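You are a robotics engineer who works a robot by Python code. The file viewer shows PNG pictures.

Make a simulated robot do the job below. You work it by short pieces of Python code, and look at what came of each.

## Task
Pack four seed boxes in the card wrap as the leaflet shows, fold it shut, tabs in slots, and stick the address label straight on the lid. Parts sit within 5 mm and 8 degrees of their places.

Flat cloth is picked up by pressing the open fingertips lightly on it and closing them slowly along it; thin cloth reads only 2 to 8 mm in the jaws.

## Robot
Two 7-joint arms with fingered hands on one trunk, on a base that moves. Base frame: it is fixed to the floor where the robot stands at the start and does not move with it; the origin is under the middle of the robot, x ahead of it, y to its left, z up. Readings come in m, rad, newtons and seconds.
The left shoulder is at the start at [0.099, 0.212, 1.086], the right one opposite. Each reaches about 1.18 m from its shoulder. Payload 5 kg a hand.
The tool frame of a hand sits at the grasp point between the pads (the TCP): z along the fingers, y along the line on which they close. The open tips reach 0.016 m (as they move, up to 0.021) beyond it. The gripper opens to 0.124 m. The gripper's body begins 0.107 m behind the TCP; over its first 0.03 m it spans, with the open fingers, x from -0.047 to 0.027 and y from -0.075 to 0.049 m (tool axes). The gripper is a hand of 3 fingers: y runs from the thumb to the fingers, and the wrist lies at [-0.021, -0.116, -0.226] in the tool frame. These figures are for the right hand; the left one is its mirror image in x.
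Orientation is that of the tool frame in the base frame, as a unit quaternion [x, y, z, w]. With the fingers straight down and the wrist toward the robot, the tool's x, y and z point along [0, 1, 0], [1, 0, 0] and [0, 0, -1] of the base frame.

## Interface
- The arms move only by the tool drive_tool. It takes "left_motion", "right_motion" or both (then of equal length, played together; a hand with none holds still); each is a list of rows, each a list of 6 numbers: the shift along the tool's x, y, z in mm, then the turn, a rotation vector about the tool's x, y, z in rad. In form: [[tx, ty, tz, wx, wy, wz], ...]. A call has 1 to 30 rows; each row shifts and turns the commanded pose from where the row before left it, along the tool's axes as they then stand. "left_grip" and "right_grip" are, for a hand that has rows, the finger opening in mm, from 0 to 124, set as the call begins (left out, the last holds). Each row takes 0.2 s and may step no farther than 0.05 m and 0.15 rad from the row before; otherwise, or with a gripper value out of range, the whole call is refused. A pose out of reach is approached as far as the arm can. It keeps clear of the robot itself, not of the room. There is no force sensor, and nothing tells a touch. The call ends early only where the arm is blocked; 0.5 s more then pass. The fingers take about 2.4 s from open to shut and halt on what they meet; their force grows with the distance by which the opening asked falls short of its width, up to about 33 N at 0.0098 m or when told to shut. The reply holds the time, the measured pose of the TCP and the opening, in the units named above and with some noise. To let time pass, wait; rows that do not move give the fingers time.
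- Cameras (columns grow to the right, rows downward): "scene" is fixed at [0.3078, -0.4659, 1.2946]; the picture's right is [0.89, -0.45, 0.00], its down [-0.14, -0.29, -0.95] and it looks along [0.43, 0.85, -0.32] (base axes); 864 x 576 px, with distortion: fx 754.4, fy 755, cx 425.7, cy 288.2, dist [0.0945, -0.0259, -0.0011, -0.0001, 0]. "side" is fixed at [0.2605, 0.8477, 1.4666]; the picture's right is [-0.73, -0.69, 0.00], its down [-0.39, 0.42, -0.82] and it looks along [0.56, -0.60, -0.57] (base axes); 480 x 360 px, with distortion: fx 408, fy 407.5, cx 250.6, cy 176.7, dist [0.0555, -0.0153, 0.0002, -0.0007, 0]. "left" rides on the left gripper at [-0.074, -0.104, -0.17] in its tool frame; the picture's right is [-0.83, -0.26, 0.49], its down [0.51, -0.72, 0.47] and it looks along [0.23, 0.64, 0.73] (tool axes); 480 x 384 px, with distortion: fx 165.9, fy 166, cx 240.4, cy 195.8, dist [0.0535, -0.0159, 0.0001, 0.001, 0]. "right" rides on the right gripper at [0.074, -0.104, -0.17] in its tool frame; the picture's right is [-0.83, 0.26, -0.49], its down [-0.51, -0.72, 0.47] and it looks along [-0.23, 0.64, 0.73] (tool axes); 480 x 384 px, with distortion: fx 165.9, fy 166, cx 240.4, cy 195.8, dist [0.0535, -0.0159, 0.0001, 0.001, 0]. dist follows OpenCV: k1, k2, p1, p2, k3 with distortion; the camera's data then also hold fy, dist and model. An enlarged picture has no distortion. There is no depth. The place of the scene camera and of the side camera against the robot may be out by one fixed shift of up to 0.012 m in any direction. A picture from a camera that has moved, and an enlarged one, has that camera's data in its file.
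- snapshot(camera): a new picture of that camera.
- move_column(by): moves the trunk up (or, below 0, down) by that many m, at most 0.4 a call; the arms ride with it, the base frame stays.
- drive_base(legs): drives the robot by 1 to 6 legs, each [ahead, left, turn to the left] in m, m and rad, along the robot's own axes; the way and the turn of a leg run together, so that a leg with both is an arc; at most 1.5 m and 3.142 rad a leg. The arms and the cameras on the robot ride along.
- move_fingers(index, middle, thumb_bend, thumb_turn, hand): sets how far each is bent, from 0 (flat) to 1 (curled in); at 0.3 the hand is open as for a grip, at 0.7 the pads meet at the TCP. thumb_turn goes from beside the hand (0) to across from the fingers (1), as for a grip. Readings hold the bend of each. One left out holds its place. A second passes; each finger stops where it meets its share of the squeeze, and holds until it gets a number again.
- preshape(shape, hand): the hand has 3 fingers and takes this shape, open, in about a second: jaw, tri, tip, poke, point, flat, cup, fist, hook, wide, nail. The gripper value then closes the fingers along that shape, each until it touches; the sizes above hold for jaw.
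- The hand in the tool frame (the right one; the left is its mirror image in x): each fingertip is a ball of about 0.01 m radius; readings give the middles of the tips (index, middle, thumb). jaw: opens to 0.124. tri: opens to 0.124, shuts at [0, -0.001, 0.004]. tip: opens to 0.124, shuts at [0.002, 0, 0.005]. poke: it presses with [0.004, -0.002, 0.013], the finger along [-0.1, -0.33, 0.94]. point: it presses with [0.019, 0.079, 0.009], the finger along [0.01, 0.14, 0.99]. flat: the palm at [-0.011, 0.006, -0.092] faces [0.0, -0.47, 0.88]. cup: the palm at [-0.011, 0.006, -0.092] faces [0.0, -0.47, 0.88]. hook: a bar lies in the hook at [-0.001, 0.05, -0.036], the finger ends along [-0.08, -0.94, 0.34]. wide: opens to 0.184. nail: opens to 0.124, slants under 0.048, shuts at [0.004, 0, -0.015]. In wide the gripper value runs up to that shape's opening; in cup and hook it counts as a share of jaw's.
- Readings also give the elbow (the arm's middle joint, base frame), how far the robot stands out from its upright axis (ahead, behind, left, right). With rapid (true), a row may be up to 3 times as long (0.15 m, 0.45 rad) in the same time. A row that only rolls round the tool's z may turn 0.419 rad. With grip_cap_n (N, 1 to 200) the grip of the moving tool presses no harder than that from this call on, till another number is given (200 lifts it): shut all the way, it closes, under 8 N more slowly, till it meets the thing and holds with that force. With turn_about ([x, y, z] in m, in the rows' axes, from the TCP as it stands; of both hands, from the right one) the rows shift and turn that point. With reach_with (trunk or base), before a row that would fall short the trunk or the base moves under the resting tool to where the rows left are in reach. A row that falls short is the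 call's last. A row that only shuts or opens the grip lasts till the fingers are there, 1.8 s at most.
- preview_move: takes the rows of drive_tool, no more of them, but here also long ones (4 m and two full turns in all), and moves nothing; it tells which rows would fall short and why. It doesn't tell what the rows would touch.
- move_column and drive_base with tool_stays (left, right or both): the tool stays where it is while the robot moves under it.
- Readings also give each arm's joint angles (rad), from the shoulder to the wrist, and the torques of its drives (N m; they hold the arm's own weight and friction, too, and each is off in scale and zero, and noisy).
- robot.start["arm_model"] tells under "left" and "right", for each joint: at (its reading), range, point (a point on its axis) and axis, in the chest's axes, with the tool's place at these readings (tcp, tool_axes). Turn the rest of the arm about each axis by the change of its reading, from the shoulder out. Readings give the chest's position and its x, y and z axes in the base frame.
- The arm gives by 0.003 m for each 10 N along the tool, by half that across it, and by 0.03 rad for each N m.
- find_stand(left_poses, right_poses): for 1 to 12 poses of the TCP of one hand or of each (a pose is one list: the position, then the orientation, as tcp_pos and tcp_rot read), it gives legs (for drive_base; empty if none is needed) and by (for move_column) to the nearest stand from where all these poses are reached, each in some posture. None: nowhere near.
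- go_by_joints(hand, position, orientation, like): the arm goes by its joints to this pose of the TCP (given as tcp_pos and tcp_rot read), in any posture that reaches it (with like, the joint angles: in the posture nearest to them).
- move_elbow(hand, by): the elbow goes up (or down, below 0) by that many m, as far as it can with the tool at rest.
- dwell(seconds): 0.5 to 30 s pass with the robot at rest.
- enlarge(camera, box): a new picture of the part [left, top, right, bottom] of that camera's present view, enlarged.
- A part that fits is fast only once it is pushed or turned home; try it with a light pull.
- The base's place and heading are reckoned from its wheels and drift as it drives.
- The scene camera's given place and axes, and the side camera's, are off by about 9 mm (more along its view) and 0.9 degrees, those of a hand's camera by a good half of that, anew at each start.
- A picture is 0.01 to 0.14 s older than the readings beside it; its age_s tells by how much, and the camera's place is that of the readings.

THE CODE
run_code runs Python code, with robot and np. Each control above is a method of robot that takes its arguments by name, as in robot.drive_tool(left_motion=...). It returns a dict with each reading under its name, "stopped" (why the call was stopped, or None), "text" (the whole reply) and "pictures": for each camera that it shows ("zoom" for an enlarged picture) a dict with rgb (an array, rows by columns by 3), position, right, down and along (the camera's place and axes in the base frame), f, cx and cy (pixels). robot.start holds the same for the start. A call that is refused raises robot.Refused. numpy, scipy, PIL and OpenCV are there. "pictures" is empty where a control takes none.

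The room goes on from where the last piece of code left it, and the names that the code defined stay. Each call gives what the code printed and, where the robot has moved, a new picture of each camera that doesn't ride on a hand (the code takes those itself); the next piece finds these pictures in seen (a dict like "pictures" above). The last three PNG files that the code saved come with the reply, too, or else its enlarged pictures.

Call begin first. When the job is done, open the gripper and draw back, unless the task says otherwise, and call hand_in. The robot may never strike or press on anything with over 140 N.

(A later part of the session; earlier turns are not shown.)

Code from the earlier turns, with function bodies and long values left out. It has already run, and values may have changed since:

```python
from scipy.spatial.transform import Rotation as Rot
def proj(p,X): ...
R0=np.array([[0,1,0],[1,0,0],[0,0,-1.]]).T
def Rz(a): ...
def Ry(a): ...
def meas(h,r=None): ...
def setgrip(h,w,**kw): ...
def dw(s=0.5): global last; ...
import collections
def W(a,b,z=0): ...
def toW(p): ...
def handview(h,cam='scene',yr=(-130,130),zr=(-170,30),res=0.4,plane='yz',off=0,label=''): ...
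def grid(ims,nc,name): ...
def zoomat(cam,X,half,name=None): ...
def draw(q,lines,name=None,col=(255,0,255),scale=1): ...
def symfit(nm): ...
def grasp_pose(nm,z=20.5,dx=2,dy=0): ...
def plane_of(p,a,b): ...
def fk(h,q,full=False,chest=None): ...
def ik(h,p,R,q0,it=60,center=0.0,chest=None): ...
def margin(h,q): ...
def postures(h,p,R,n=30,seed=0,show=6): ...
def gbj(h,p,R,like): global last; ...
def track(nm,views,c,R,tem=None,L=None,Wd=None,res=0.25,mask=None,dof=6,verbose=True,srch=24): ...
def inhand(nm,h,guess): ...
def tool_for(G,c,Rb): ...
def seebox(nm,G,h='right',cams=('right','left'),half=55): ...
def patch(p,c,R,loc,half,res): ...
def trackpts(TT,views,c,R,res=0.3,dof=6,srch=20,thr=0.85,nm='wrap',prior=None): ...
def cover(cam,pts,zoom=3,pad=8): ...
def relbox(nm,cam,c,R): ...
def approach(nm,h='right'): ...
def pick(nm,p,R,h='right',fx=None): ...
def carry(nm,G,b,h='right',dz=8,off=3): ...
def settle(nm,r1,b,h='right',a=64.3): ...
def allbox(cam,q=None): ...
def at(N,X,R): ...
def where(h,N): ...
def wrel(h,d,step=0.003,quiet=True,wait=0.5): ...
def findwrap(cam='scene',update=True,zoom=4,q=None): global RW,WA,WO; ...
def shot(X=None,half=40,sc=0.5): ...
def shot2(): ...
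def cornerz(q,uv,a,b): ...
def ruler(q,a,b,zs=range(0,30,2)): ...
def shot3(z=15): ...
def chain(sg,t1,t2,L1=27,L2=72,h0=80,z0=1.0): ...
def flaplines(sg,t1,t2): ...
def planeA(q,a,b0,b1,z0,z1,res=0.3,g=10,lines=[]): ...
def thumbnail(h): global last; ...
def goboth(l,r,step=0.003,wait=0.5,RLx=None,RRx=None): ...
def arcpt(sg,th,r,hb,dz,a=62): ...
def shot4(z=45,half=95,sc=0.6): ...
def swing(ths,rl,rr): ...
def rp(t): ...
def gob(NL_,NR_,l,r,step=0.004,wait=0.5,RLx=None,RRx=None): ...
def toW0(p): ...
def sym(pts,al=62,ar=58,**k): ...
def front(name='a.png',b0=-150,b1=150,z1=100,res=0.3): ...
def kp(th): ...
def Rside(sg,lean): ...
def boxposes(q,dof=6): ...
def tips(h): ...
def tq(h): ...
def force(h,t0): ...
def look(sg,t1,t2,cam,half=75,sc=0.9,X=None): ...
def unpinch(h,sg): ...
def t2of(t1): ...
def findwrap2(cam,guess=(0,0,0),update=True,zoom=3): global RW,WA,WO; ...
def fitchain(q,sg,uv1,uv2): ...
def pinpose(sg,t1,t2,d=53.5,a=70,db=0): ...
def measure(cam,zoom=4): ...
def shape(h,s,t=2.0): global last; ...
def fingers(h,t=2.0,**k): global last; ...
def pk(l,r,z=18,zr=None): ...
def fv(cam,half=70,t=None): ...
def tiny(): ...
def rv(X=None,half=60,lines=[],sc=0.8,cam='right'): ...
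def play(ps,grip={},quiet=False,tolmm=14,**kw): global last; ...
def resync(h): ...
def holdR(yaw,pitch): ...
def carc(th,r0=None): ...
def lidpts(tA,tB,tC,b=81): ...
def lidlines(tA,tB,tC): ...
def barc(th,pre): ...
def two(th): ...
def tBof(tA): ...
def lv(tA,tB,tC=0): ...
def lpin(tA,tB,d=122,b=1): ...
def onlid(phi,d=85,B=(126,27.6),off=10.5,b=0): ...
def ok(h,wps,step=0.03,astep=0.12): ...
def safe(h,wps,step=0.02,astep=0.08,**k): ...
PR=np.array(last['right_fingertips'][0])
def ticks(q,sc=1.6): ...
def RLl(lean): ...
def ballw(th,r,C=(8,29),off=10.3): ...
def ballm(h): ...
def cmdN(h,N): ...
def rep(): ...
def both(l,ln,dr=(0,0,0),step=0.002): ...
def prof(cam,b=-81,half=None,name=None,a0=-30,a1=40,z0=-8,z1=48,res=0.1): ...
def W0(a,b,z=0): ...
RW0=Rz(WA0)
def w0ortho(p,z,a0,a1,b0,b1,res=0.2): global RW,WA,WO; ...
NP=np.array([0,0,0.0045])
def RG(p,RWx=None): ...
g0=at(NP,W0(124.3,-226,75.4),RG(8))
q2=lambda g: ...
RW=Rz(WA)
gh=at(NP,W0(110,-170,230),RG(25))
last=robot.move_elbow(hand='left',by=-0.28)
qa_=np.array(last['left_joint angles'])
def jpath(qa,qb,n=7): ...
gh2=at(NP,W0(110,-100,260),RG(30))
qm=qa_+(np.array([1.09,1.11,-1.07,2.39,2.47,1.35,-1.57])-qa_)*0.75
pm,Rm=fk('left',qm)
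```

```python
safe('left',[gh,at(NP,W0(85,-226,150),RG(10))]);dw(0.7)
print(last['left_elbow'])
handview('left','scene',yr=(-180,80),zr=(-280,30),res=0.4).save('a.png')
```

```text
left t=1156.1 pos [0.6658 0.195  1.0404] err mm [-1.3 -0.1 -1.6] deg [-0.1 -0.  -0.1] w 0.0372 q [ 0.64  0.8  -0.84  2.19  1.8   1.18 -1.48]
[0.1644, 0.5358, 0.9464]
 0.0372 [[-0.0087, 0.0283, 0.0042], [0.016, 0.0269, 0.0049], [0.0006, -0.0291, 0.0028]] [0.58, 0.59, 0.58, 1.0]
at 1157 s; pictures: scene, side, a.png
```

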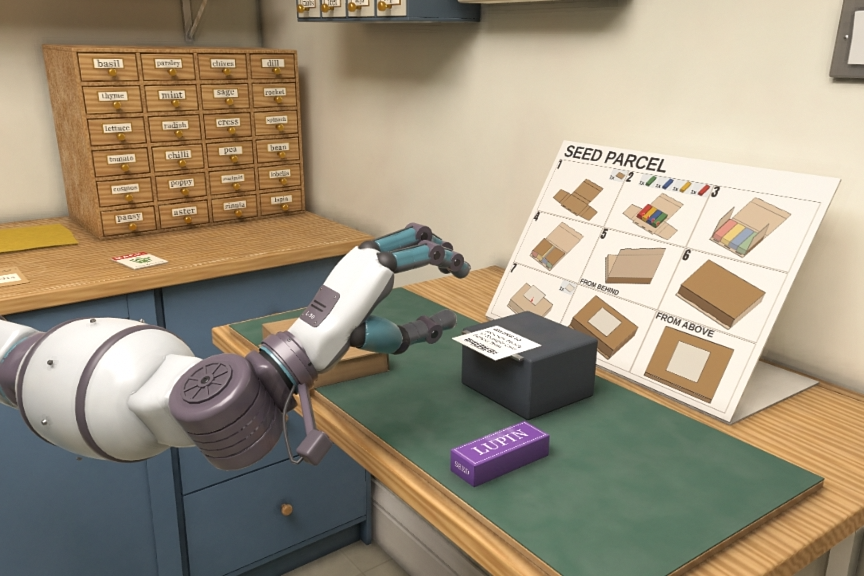

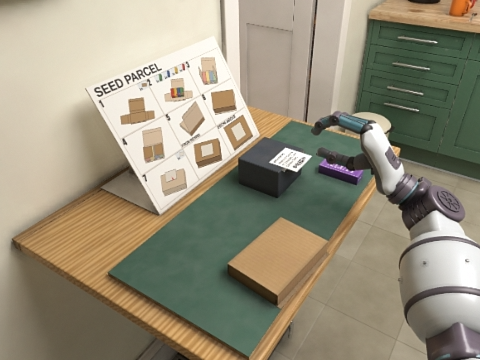

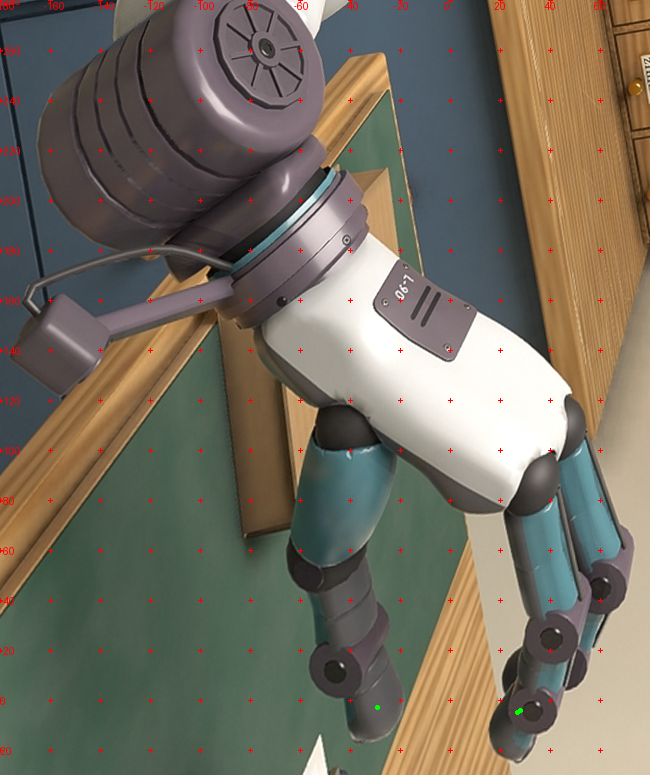

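```python
safe('left',[at(NP,W0(88,-226,100),RG(10)),at(NP,W0(90,-226,75.5),RG(10))],step=0.01);dw(0.8)
def w0(h,N): m=meas(h);return toW0(m[0]+m[1]@N).round(1)
print(w0('left',NP))
def balls(h): m=meas(h);return [[m[0]+m[1]@np.array(t)] for t in last[h+'_fingertips']]
LAB0=[[W0(114.3,-188,75.7),W0(184.6,-188,75.7),W0(184.6,-264.3,75.7),W0(114.3,-264.3,75.7),W0(114.3,-188,75.7)]]
a=draw(zoomat('scene',W0(110,-226,70),70),balls('left')+LAB0,scale=0.8)
b=draw(zoomat('side',W0(110,-226,70),45),balls('left')+LAB0,scale=1.4)
grid([a,b],2,'a.png')
rv(W0(130,-226,70),70,balls('left')+LAB0,1.5,'left').save('b.png')
```

```text
left t=1159.0 pos [0.6707 0.195  0.9679] err mm [-1.3 -1.   0.4] deg [-0.1 -0.  -0.1] w 0.0372 q [ 0.61  0.76 -0.88  2.05  1.68  1.19 -1.34]
[  88.5 -226.9   76. ]
at 1160 s; pictures: scene, side, a.png, b.png
```

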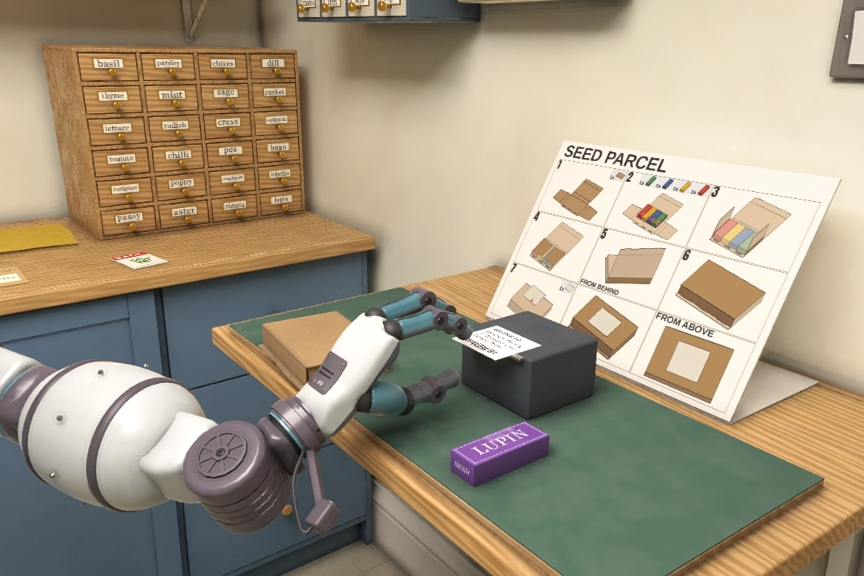

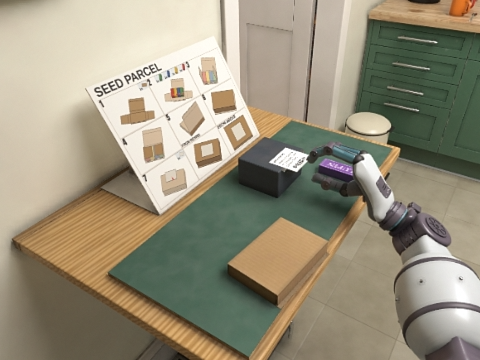

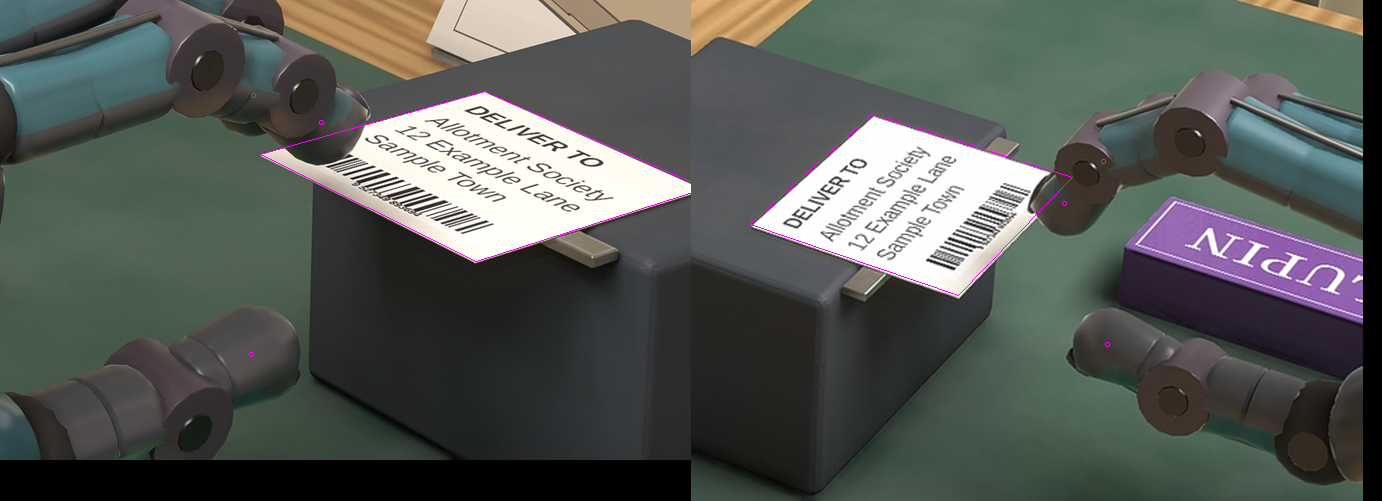

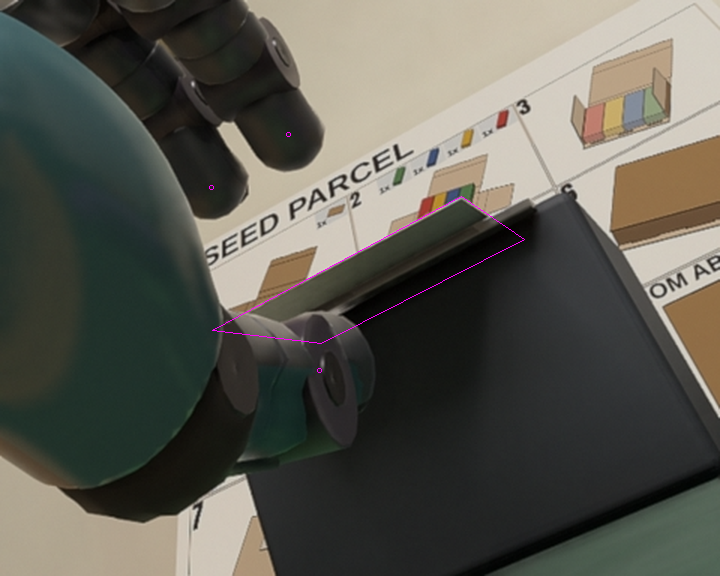

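```python
safe('left',[at(NP,W0(110,-226,75.3),RG(8)),at(NP,W0(125,-226,75.3),RG(8))],step=0.004);dw(0.6)
setgrip('left',12,grip_cap_n=7);dw(1.2)
print(w0('left',NP),[toW0(b[0]).round(1).tolist() for b in balls('left')])
a=draw(zoomat('scene',W0(125,-226,70),60),balls('left')+LAB0,scale=0.8)
b=rv(W0(130,-226,75),45,balls('left'),1.3,'left')
grid([a,b],2,'a.png')
```

```text
left t=1161.9 pos [0.7041 0.2043 0.9663] err mm [-2.3  2.  -0.8] deg [-0.1  0.2 -0.1] w 0.0372 q [ 0.65  0.74 -0.87  1.97  1.65  1.16 -1.28]
left t=1164.4 pos [0.7039 0.2043 0.9666] err mm [-2.5  2.  -0.5] deg [-0.1  0.2 -0.1] w 0.0123 q [ 0.65  0.74 -0.87  1.97  1.65  1.16 -1.28]
[ 122.9 -223.5   74.8] [[125.6, -231.2, 89.8], [125.7, -207.6, 89.7], [120.3, -223.1, 57.8]]
at 1166 s; pictures: scene, side, a.png
```

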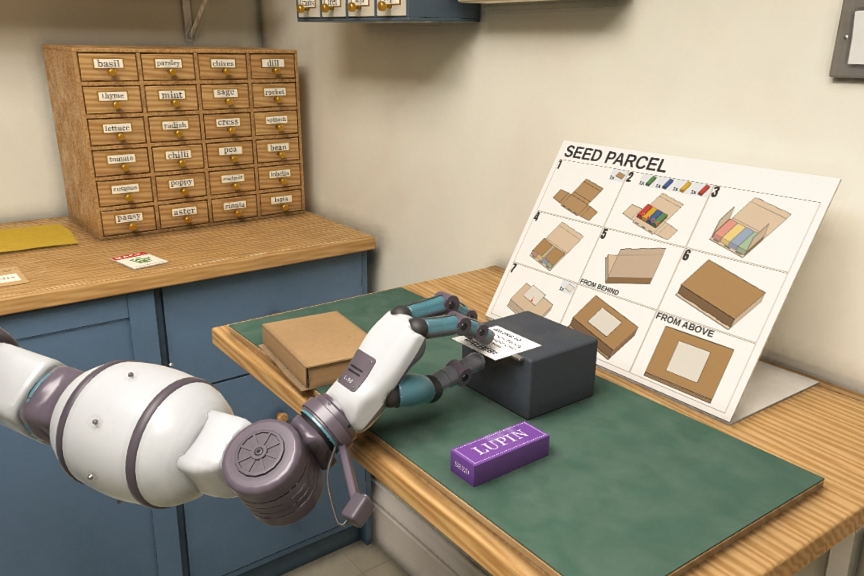

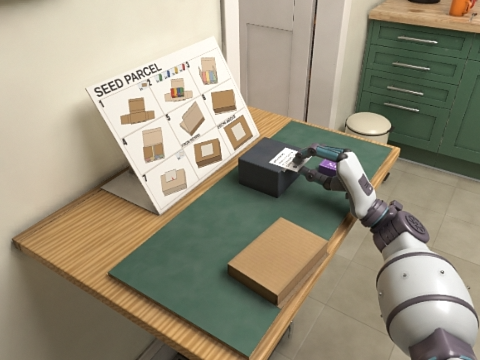

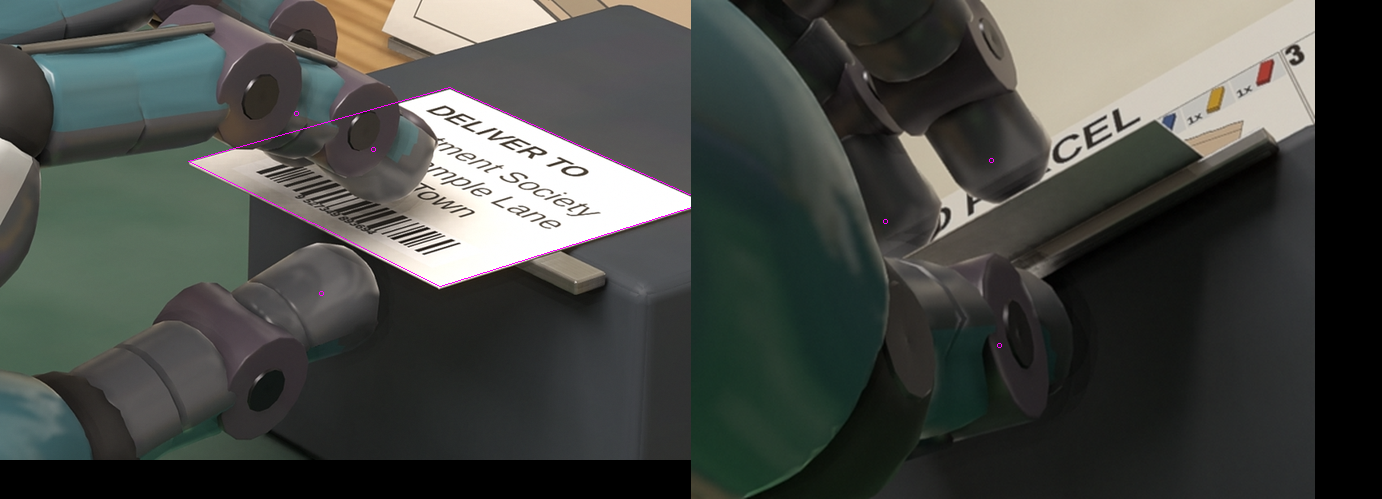

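```python
safe('left',[at(NP,W0(127.5,-228.5,76.2),RG(8))],step=0.002);dw(0.6)
print(w0('left',NP))
setgrip('left',0,grip_cap_n=7);dw(2)
print(w0('left',NP),last['left_gripper_width'],[toW0(b[0]).round(1).tolist() for b in balls('left')],tips('left'))
a=draw(zoomat('scene',W0(135,-226,70),70),balls('left')+LAB0,scale=0.8)
b=rv(W0(130,-226,75),45,balls('left'),1.3,'left')
grid([a,b],2,'a.png')
```

```text
left t=1166.3 pos [0.708  0.2004 0.9677] err mm [-1.3  0.2 -0.3] deg [ 0.   0.2 -0. ] w 0.01 q [ 0.65  0.73 -0.87  1.96  1.66  1.16 -1.29]
[ 126.1 -228.1   76. ]
left t=1167.9 pos [0.7093 0.2007 0.9679] err mm [-0.   0.5 -0.1] deg [ 0.   0.2 -0. ] w 0.0005 q [ 0.65  0.73 -0.87  1.96  1.66  1.16 -1.29]
[ 127.3 -228.1   76.1] 0.0 [[128.9, -236.8, 84.3], [127.6, -211.9, 84.6], [124.6, -227.7, 67.7]] [[-8.7, 8.4, 4.9], [16.2, 8.5, 3.6], [0.4, -8.7, 3.0]]
at 1170 s; pictures: scene, side, a.png
```

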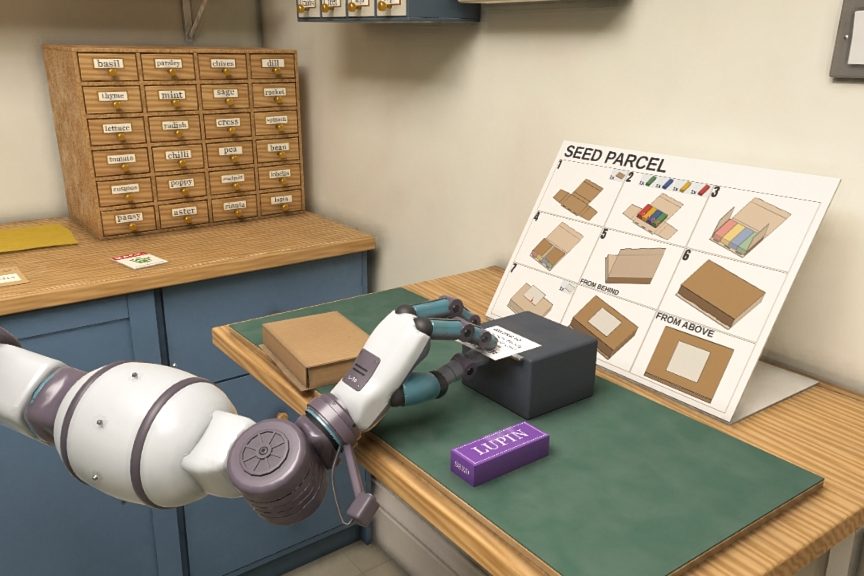

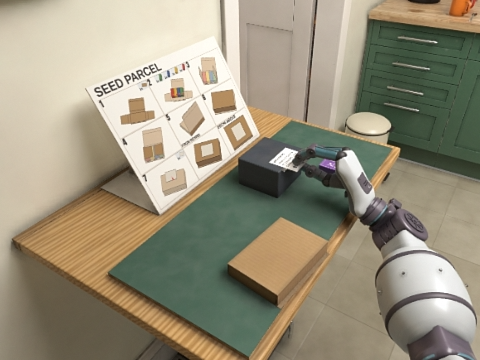

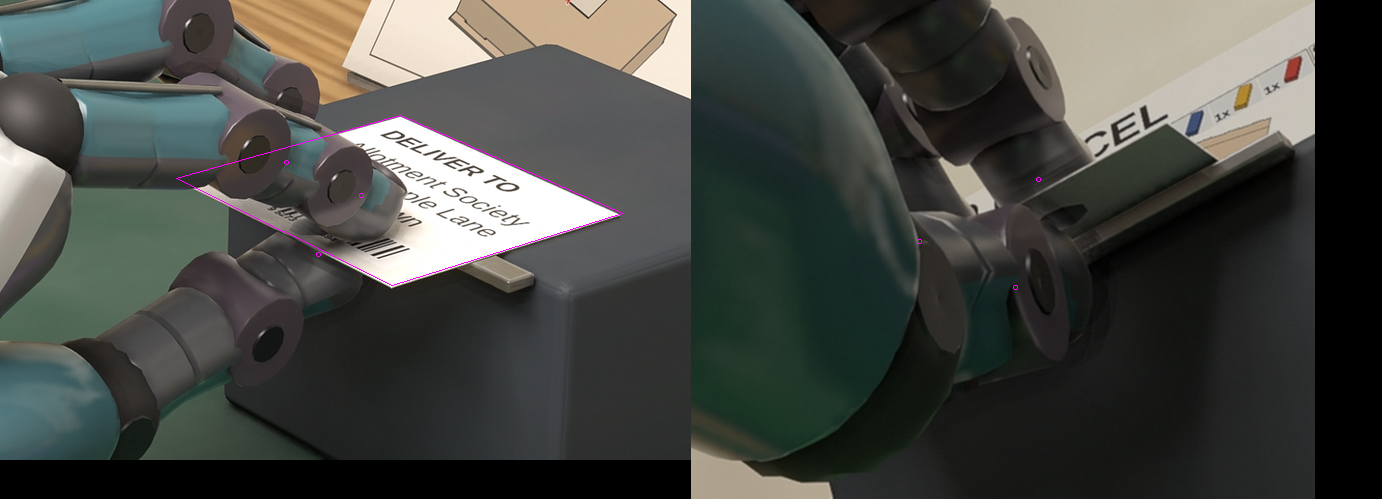

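```python
t0l=tq('left').copy();ims=[]
for k,(a_,z_) in enumerate([(124,78),(118,81),(110,86)]):
    safe('left',[at(NP,W0(a_,-228.5,z_),RG(8))],step=0.0015,quiet=True);dw(0.5)
    print(w0('left',NP),force('left',t0l),last['left_gripper_width'],tips('left'))
    ims.append(draw(zoomat('scene',W0(135,-226,70),70),balls('left')+LAB0,scale=0.8))
ims.append(draw(zoomat('side',W0(135,-226,70),45),balls('left')+LAB0,scale=1.3))
grid(ims,2,'a.png')
```

```text
[ 121.5 -228.4   79.2] [-2.5 -0.6  0.5] 0.0 [[-8.7, 8.4, 4.9], [16.2, 8.5, 3.6], [0.4, -8.7, 3.0]]
[ 115.1 -228.6   80.1] [-1.8 -0.9  0.5] 0.0 [[-8.7, 8.4, 4.9], [14.7, 8.2, 3.9], [-0.7, -9.1, 3.4]]
[ 109.3 -228.9   85.2] [-1.3 -0.5  0.8] 0.0 [[-8.7, 8.4, 4.9], [14.7, 8.2, 3.9], [-0.7, -9.1, 3.4]]
at 1175 s; pictures: scene, side, a.png
```

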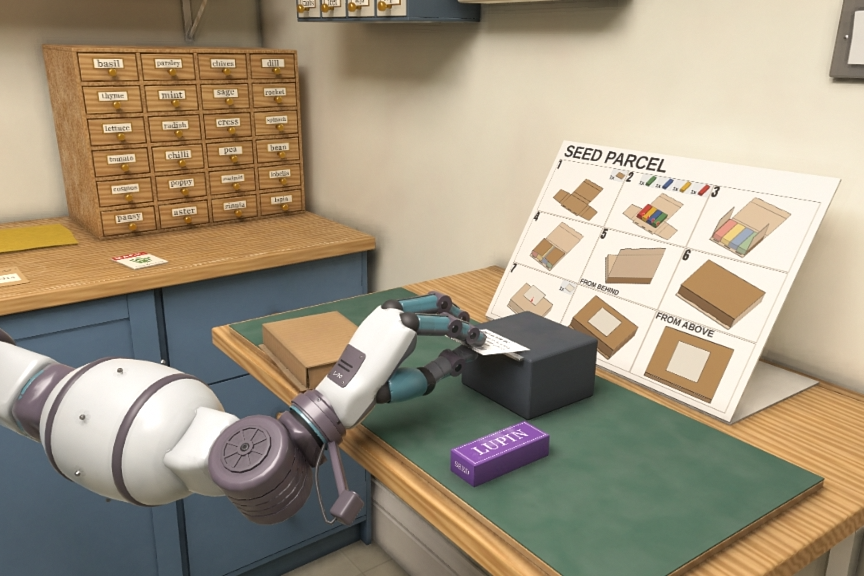

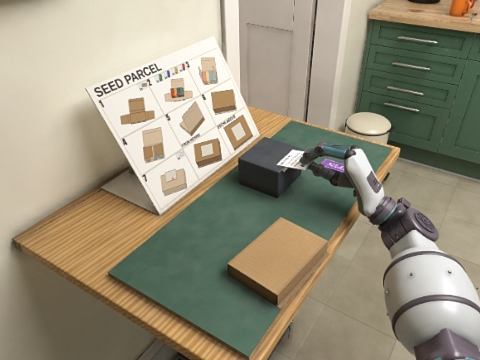

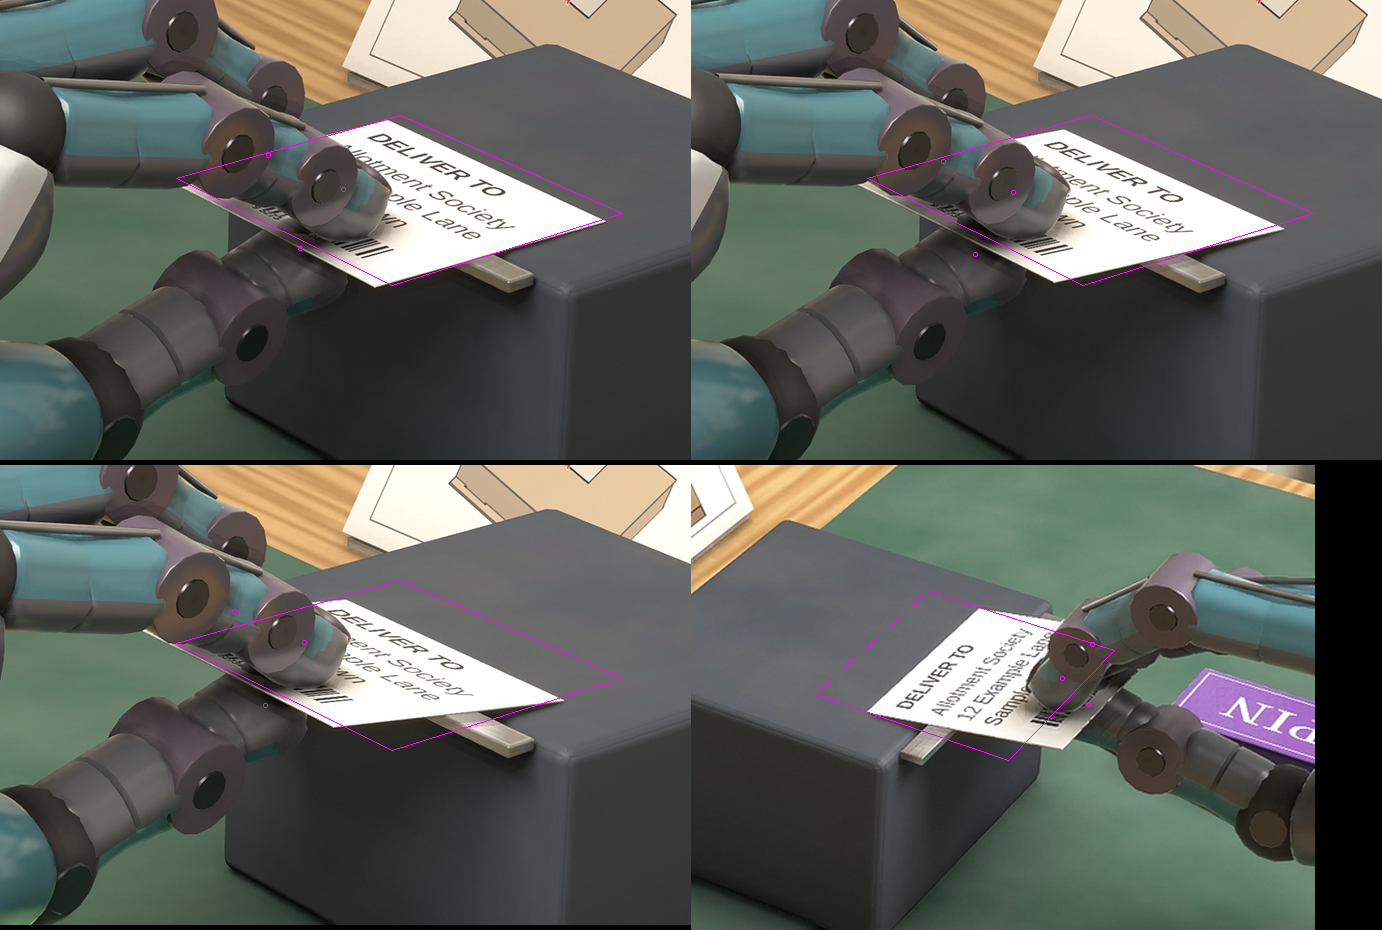

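```python
ims=[]
for k,(a_,z_) in enumerate([(108,100),(106,118)]):
    safe('left',[at(NP,W0(a_,-228.5,z_),RG(8))],step=0.003,quiet=True);dw(0.7)
    print(w0('left',NP),last['left_gripper_width'],tips('left'))
    ims.append(draw(zoomat('scene',W0(125,-226,95),70),balls('left'),scale=0.8))
dw(3)
qs1=zoomat('scene',W0(125,-226,105),70);qd1=zoomat('side',W0(125,-226,105),45)
ims+=[draw(qs1,[],scale=0.8),draw(qd1,[],scale=1.3)]
grid(ims,2,'a.png')
```

```text
[ 106.6 -228.5   97.8] 0.0 [[-8.7, 8.4, 4.9], [15.0, 8.2, 4.7], [-1.3, -8.9, 4.1]]
[ 103.2 -228.8  117.2] 0.0 [[-8.7, 8.4, 4.9], [14.8, 7.2, 4.1], [-1.3, -8.9, 4.1]]
at 1183 s; pictures: scene, side, a.png
```

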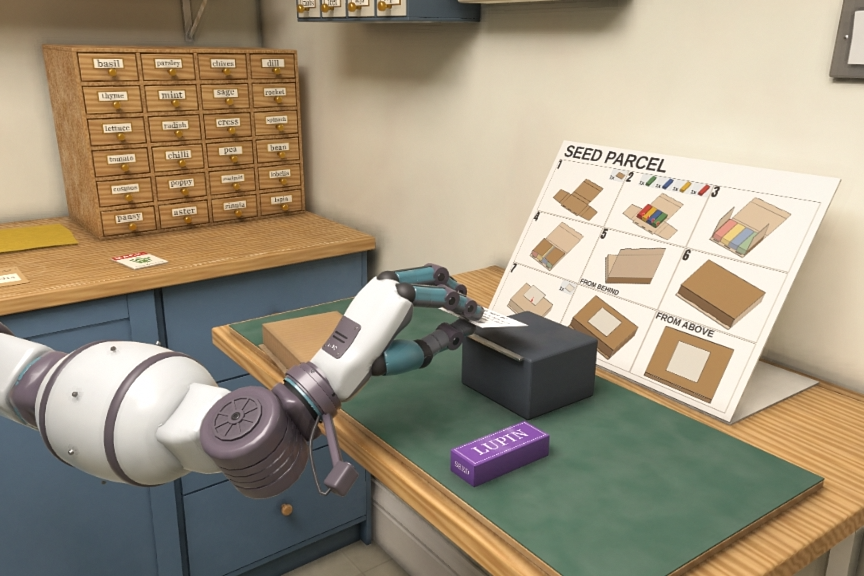

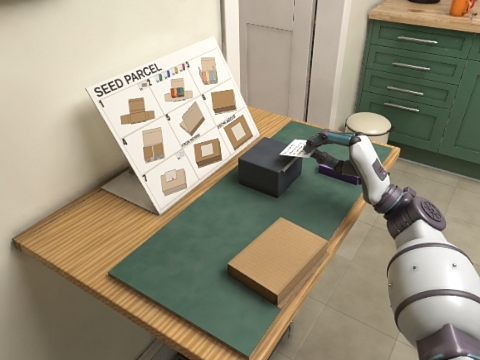

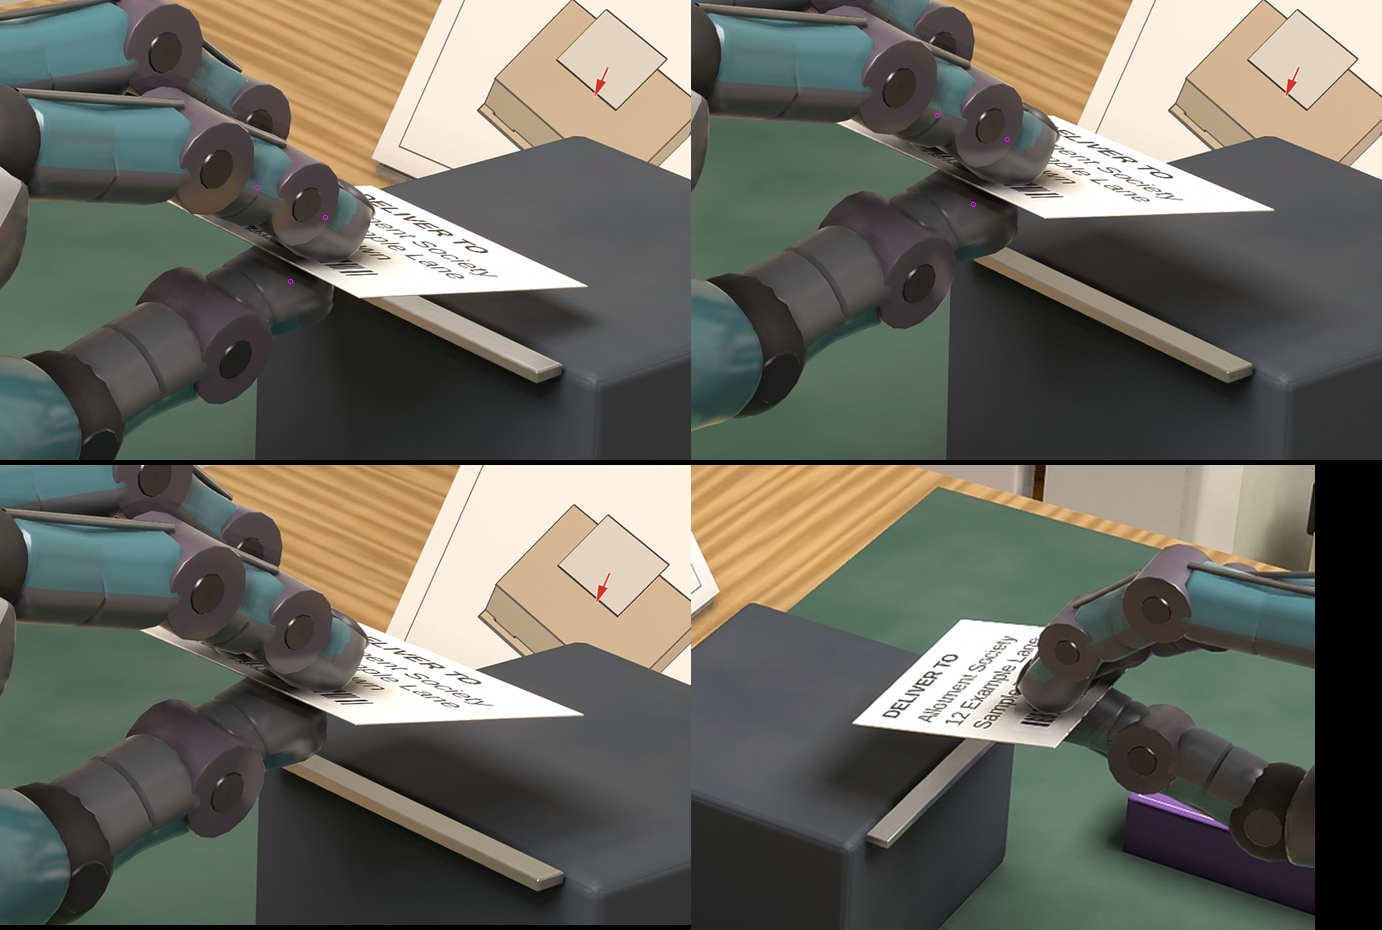

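```python
from scipy.optimize import least_squares
from scipy.ndimage import map_coordinates,gaussian_filter
LL,LW=70.2,76.2
LC=np.array([[LL/2,LW/2,0],[LL/2,-LW/2,0],[-LL/2,-LW/2,0],[-LL/2,LW/2,0]])/1000
def labl(c,R): P_=c+LC@R.T;return [list(P_)+[P_[0]]]
def fitpts(obs,c,R):
    def f(x):
        R2=Rot.from_rotvec(x[3:]).as_matrix()@R;return np.concatenate([(proj(q,c+x[:3]+R2@LC[i])[0]-[u,v])/q['f']*np.linalg.norm(c-q['position'])*1000 for q,i,u,v in obs])
    s=least_squares(f,np.zeros(6),x_scale=0.01);print('res',s.fun.round(1));return c+s.x[:3],Rot.from_rotvec(s.x[3:]).as_matrix()@R
def fitlab(views,c,R,srch=(3,1.5,1),thr=25,dof=6):
    G=[gaussian_filter(q['rgb'].astype(float).min(2),0.8) for q in views]
    for sr in srch:
        O=[]
        for k,q in enumerate(views):
            ppm=q['f']/np.linalg.norm(c-q['position'])/1000;cc=proj(q,c)[0]
            for i in range(4):
                A,B=LC[i],LC[(i+1)%4];ua,ub=proj(q,[c+R@A,c+R@B]);t=(ub-ua)/np.linalg.norm(ub-ua);n=np.array([-t[1],t[0]])
                if n@((ua+ub)/2-cc)<0:n=-n
                for s in np.linspace(0.04,0.96,24):
                    loc=A+(B-A)*s;u=proj(q,c+R@loc)[0];d=np.arange(-sr*ppm-3,sr*ppm+3,0.25);pts=u+d[:,None]*n
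                    if pts.min()<1 or pts[:,0].max()>G[k].shape[1]-2 or pts[:,1].max()>G[k].shape[0]-2: continue
                    g=map_coordinates(G[k],[pts[:,1],pts[:,0]],order=1);dg=g[:-12]-g[12:];j=dg.argmax()
                    if dg[j]<thr or g[j]<150 or j in(0,len(dg)-1): continue
                    O.append((k,loc,u+d[j+6]*n,n,ppm))
        def pose(x):
            if dof==3: return c+np.array([x[0],x[1],0]),Rot.from_rotvec([0,0,x[2]]).as_matrix()@R
            return c+x[:3],Rot.from_rotvec(x[3:]).as_matrix()@R
        def f(x):
            c2,R2=pose(x);return np.array([(proj(views[k],c2+R2@l)[0]-u)@n/p for k,l,u,n,p in O])
        s=least_squares(f,np.zeros(dof),loss='cauchy',f_scale=0.25,x_scale=0.01);c,R=pose(s.x)
    print('label W',toW(c).round(1),'yaw/pitch/roll',Rot.from_matrix(RW.T@R).as_euler('ZYX',degrees=True).round(2),collections.Counter(k for k,*_ in O),'med %.2f'%np.median(abs(s.fun)))
    return c,R
c,R=fitpts([(qs1,2,354/.8,259/.8),(qs1,1,584/.8,250/.8),(qd1,0,161/1.3,258/1.3),(qd1,3,365/1.3,282/1.3),(qd1,1,270/1.3,154/1.3)],W0(125,-226,112),RW0@Ry(12))
c,R=fitlab([qs1,qd1],c,R)
p,T=meas('left');HC=T.T@(c-p);HR=T.T@R
print('in hand',(HC*1000).round(1),(HR.round(3)));print([(T.T@(x-p)*1000).round(1).tolist() for x in labl(c,R)[0][:4]])
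grid([draw(qs1,labl(c,R),scale=0.8),draw(qd1,labl(c,R),scale=1.3)],2,'a.png')
```

```text
res [ 0.2  0.  -0.2 -0.   0.2 -0.  -0.2  0.   0.  -0. ]
label W [ 167.1 -219.   111.8] yaw/pitch/roll [ 7.74 11.22 -0.09] Counter({0: 63, 1: 62}) med 0.06
in hand [ 2.  -2.  27.7] [[ 0.02   1.     0.005]
 [-0.052 -0.004  0.999]
 [ 0.998 -0.02   0.052]]
[[40.8, -4.0, 62.0], [-35.3, -3.7, 63.5], [-36.7, -0.1, -6.6], [39.4, -0.4, -8.1]]
at 1183 s; pictures: a.png
```

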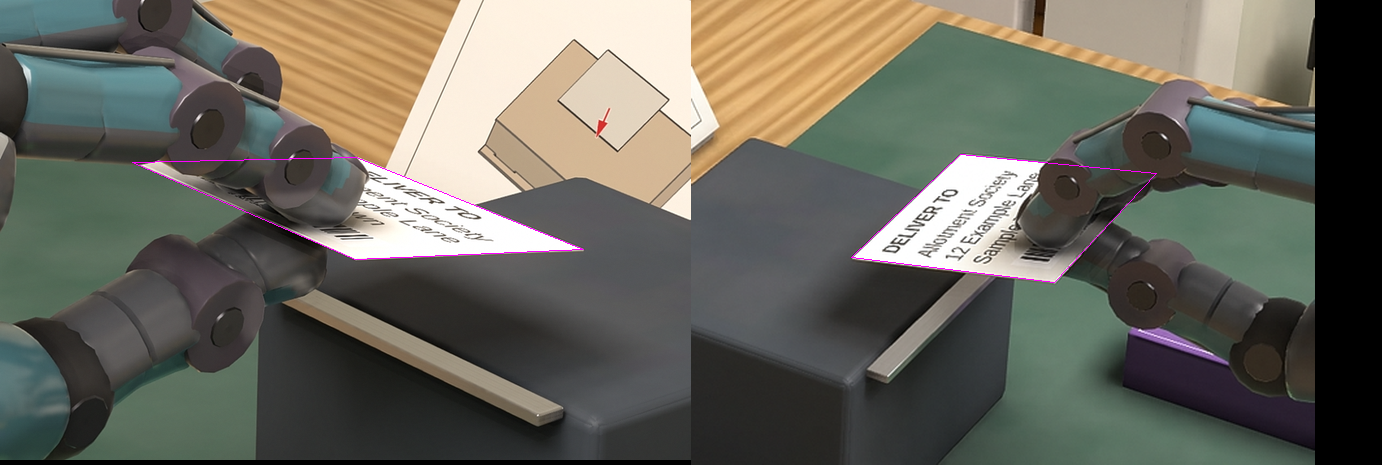

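```python
NF=HC+HR@np.array([LL/2000,0,0])
def lay(a,b,z,phi,yaw=0): return at(NF,W(a,b,z),RW@Rz(yaw)@Ry(phi)@HR.T)
print(where('left',NF))
wps=[lay(190,-190,130,15,6),lay(125,-40,110,30,1),lay(99,0,80,33),lay(99,0,50,33)]
print(ok('left',wps+[lay(99,0,30,33),lay(50,0,30,33),lay(50,0,100,33)])[:400])
safe('left',wps,step=0.012,astep=0.04);dw(0.8)
print(last['left_elbow'])
def labnow():
    p,T=meas('left');return p+T@HC,T@HR
c,R=labnow()
qs1=zoomat('scene',c,85);qd1=zoomat('side',c,60)
grid([draw(qs1,labl(c,R),scale=0.8),draw(qd1,labl(c,R),scale=1.3)],2,'a.png')
handview('left','scene',yr=(-90,70),zr=(-120,80),res=0.25).save('b.png')
```

```text
[ 201.2 -214.3  105. ]
every row is in reach
left t=1188.3 pos [0.578  0.4121 0.9745] err mm [ 0.1  0.3 -1.5] deg [-0.1 -0.1 -0.4] w 0.0003 q [ 0.29  1.55 -0.72  2.28  2.03  1.14 -0.84]
[0.083, 0.6885, 1.2492]
 0.0003 [[-0.0089, 0.0069, 0.0051], [0.0148, 0.0072, 0.0041], [-0.0017, -0.0093, 0.0036]] [0.7, 0.7, 0.71, 1.0]
at 1189 s; pictures: scene, side, a.png, b.png
```

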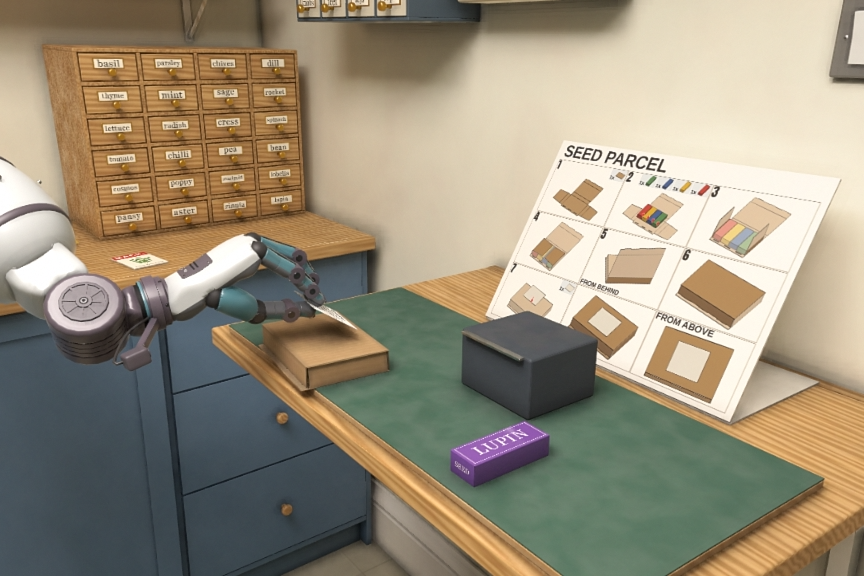

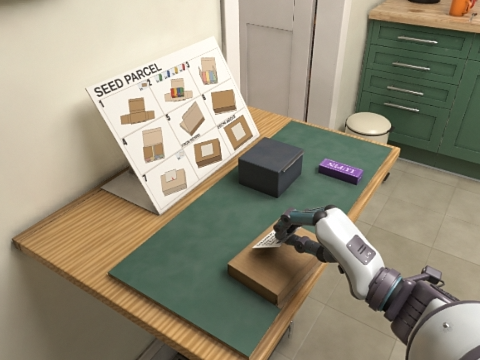

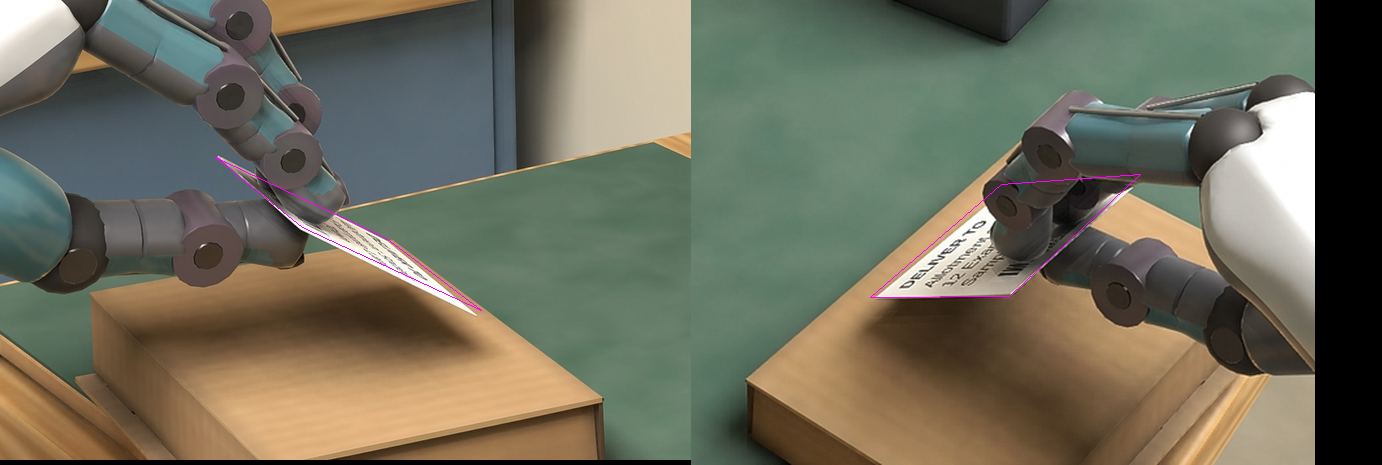

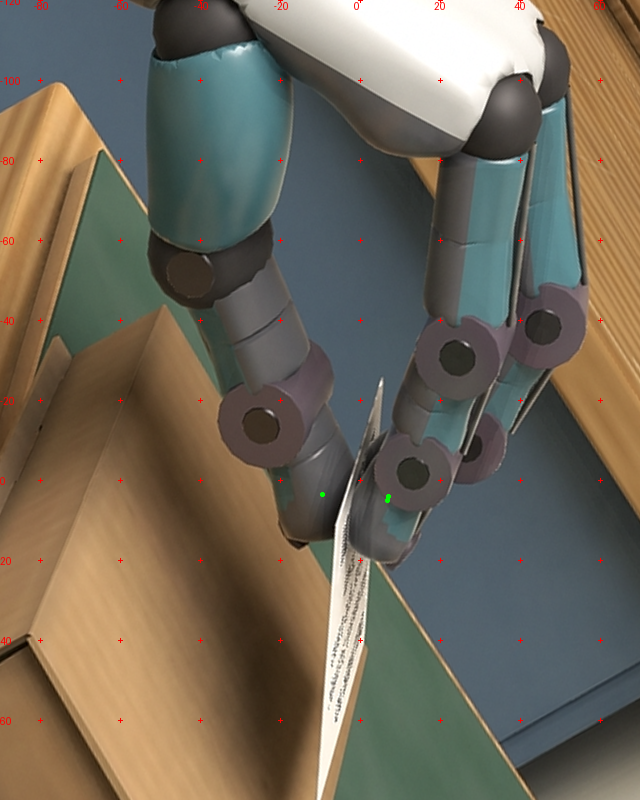

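```python
def upd(c,R):
    global HC,HR,NF
    p,T=meas('left');HC=T.T@(c-p);HR=T.T@R;NF=HC+HR@np.array([LL/2000,0,0]);print('in hand',(HC*1000).round(1),(NF*1000).round(1),'far edge',toW(c+R@LC[0]).round(1),toW(c+R@LC[1]).round(1))
c,R=fitlab([qs1,qd1],c,R,srch=(2,1,0.7));upd(c,R)
RA=RW@Ry(12)@Rz(90)@Ry(-25)@R0
print(last['right_joint angles'],last['right_tcp_pos'],tips('right'))
rw=[(np.array([0.66,-0.1,1.25]),Rz(30)@R0),at(PR,W(130,-120,200),RW@Rz(75)@Ry(-15)@R0),at(PR,W(125,-20,110),RA)]
print(ok('right',rw+[at(PR,W(95,0,35),RA)],0.05,0.14)[:400])
q=np.array(last['right_joint angles'])
for g in rw+[at(PR,W(95,0,40),RA)]:
    q,e=ik('right',g[0],g[1],q);print(q.round(2),e,[toW(x).round(0).tolist() for x in fk('right',q,True)[2][[3,5]]])
```

```text
label W [68.1 -0.1 67.6] yaw/pitch/roll [-0.61 33.98  0.97] Counter({0: 68, 1: 47}) med 0.10
in hand [ 1.9 -2.6 26.5] [ 2.5 -5.  61.5] far edge [98.  37.7 48.5] [ 96.5 -38.5  47.5]
[1.714, 1.222, -0.686, 2.053, 1.337, -1.702, 0.686] [0.6191, -0.3807, 1.2969] [[5.4, 0.7, 4.6], [-13.0, -4.1, -56.9], [7.4, -5.1, -49.2]]
every row is in reach
[ 1.75  0.74 -0.84  2.04  1.26 -1.65  0.6 ] 0.00015064597379592132 [[-161.0, -917.0, 336.0], [2.0, -588.0, 584.0]]
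[ 1.57  0.16 -1.07  1.62  1.25 -1.08 -0.1 ] 0.0001163700869993631 [[-66.0, -665.0, 225.0], [110.0, -293.0, 391.0]]
[ 1.44 -0.05 -1.04  1.22  1.62 -1.01 -0.61] 9.975808418849639e-05 [[-86.0, -563.0, 169.0], [183.0, -223.0, 259.0]]
[ 1.35 -0.06 -1.09  1.23  1.57 -0.94 -0.65] 4.875809441041246e-05 [[-109.0, -556.0, 131.0], [153.0, -203.0, 189.0]]
at 1189 s; pictures: scene, side
```

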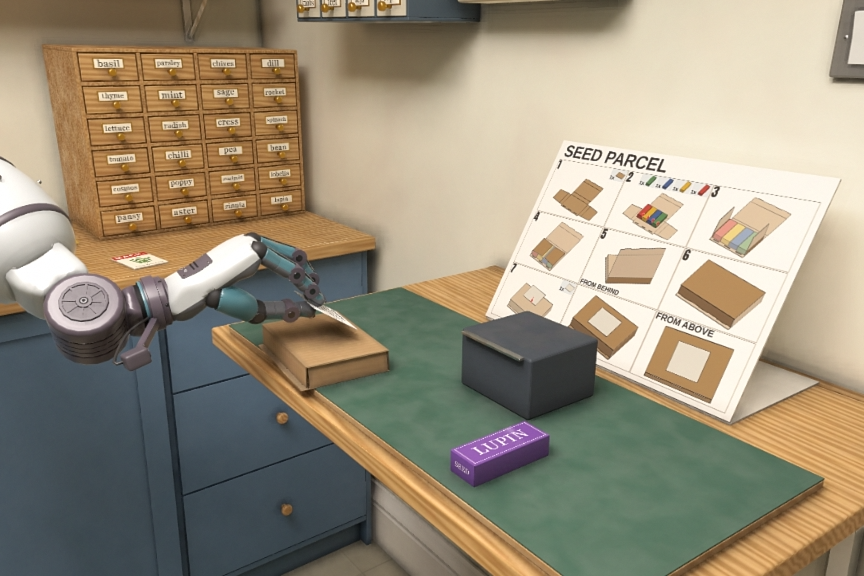

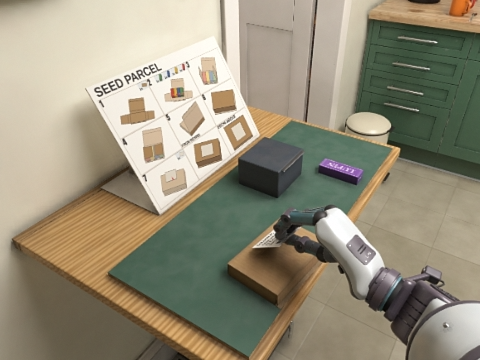

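```python
tgt=dict(a=98.6,b=0.,z=35.,phi=28.,yaw=0.)
safe('left',[lay(**tgt)],step=0.004,astep=0.02);dw(0.8)
def look(srch=(2.5,1,0.7),cams=('scene','side')):
    global qs1,qd1,qr1
    c,R=labnow();V=[]
    for cam in cams: V.append(zoomat(cam,c,{'scene':85,'side':60,'right':60}[cam]))
    c,R=fitlab(V,c,R,srch=srch);return c,R,V
c,R,V=look();upd(c,R)
a1=draw(V[0],labl(c,R),scale=0.8)
safe('right',rw,0.03,0.1);dw(0.8)
print(where('right',PR))
LID=[[W(8,81,30.3),W(119,81,30.3),W(119,-81,30.3),W(8,-81,30.3),W(8,81,30.3)]]
TG=[[W(28.6,38.1,30.3),W(98.8,38.1,30.3),W(98.8,-38.1,30.3),W(28.6,-38.1,30.3),W(28.6,38.1,30.3)]]
grid([a1,rv(W(70,0,40),70,labl(c,R)+LID+TG,1.3,'right')],2,'a.png')
```

```text
left t=1190.7 pos [0.5751 0.4121 0.9545] err mm [-0.7  0.4 -1.4] deg [ 0.1  0.1 -0.5] w 0.0003 q [ 0.27  1.45 -0.74  2.21  1.87  1.2  -0.8 ]
label W [68.4  0.1 48.6] yaw/pitch/roll [-0.46 28.16 -0.04] Counter({0: 69, 1: 50}) med 0.12
in hand [ 2.2 -3.5 28.6] [ 2.8 -5.9 63.6] far edge [99.7 38.  32. ] [ 99.1 -38.2  32.1]
right t=1198.0 pos [0.6671 0.3898 0.998 ] err mm [ 5.1 -5.8 -4.8] deg [-0.3 -0.2 -0.5] w 0.0 q [ 1.45 -0.04 -1.06  1.22  1.63 -1.   -0.61]
[129.1 -25.4 106.8]
at 1199 s; pictures: scene, side, a.png
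```

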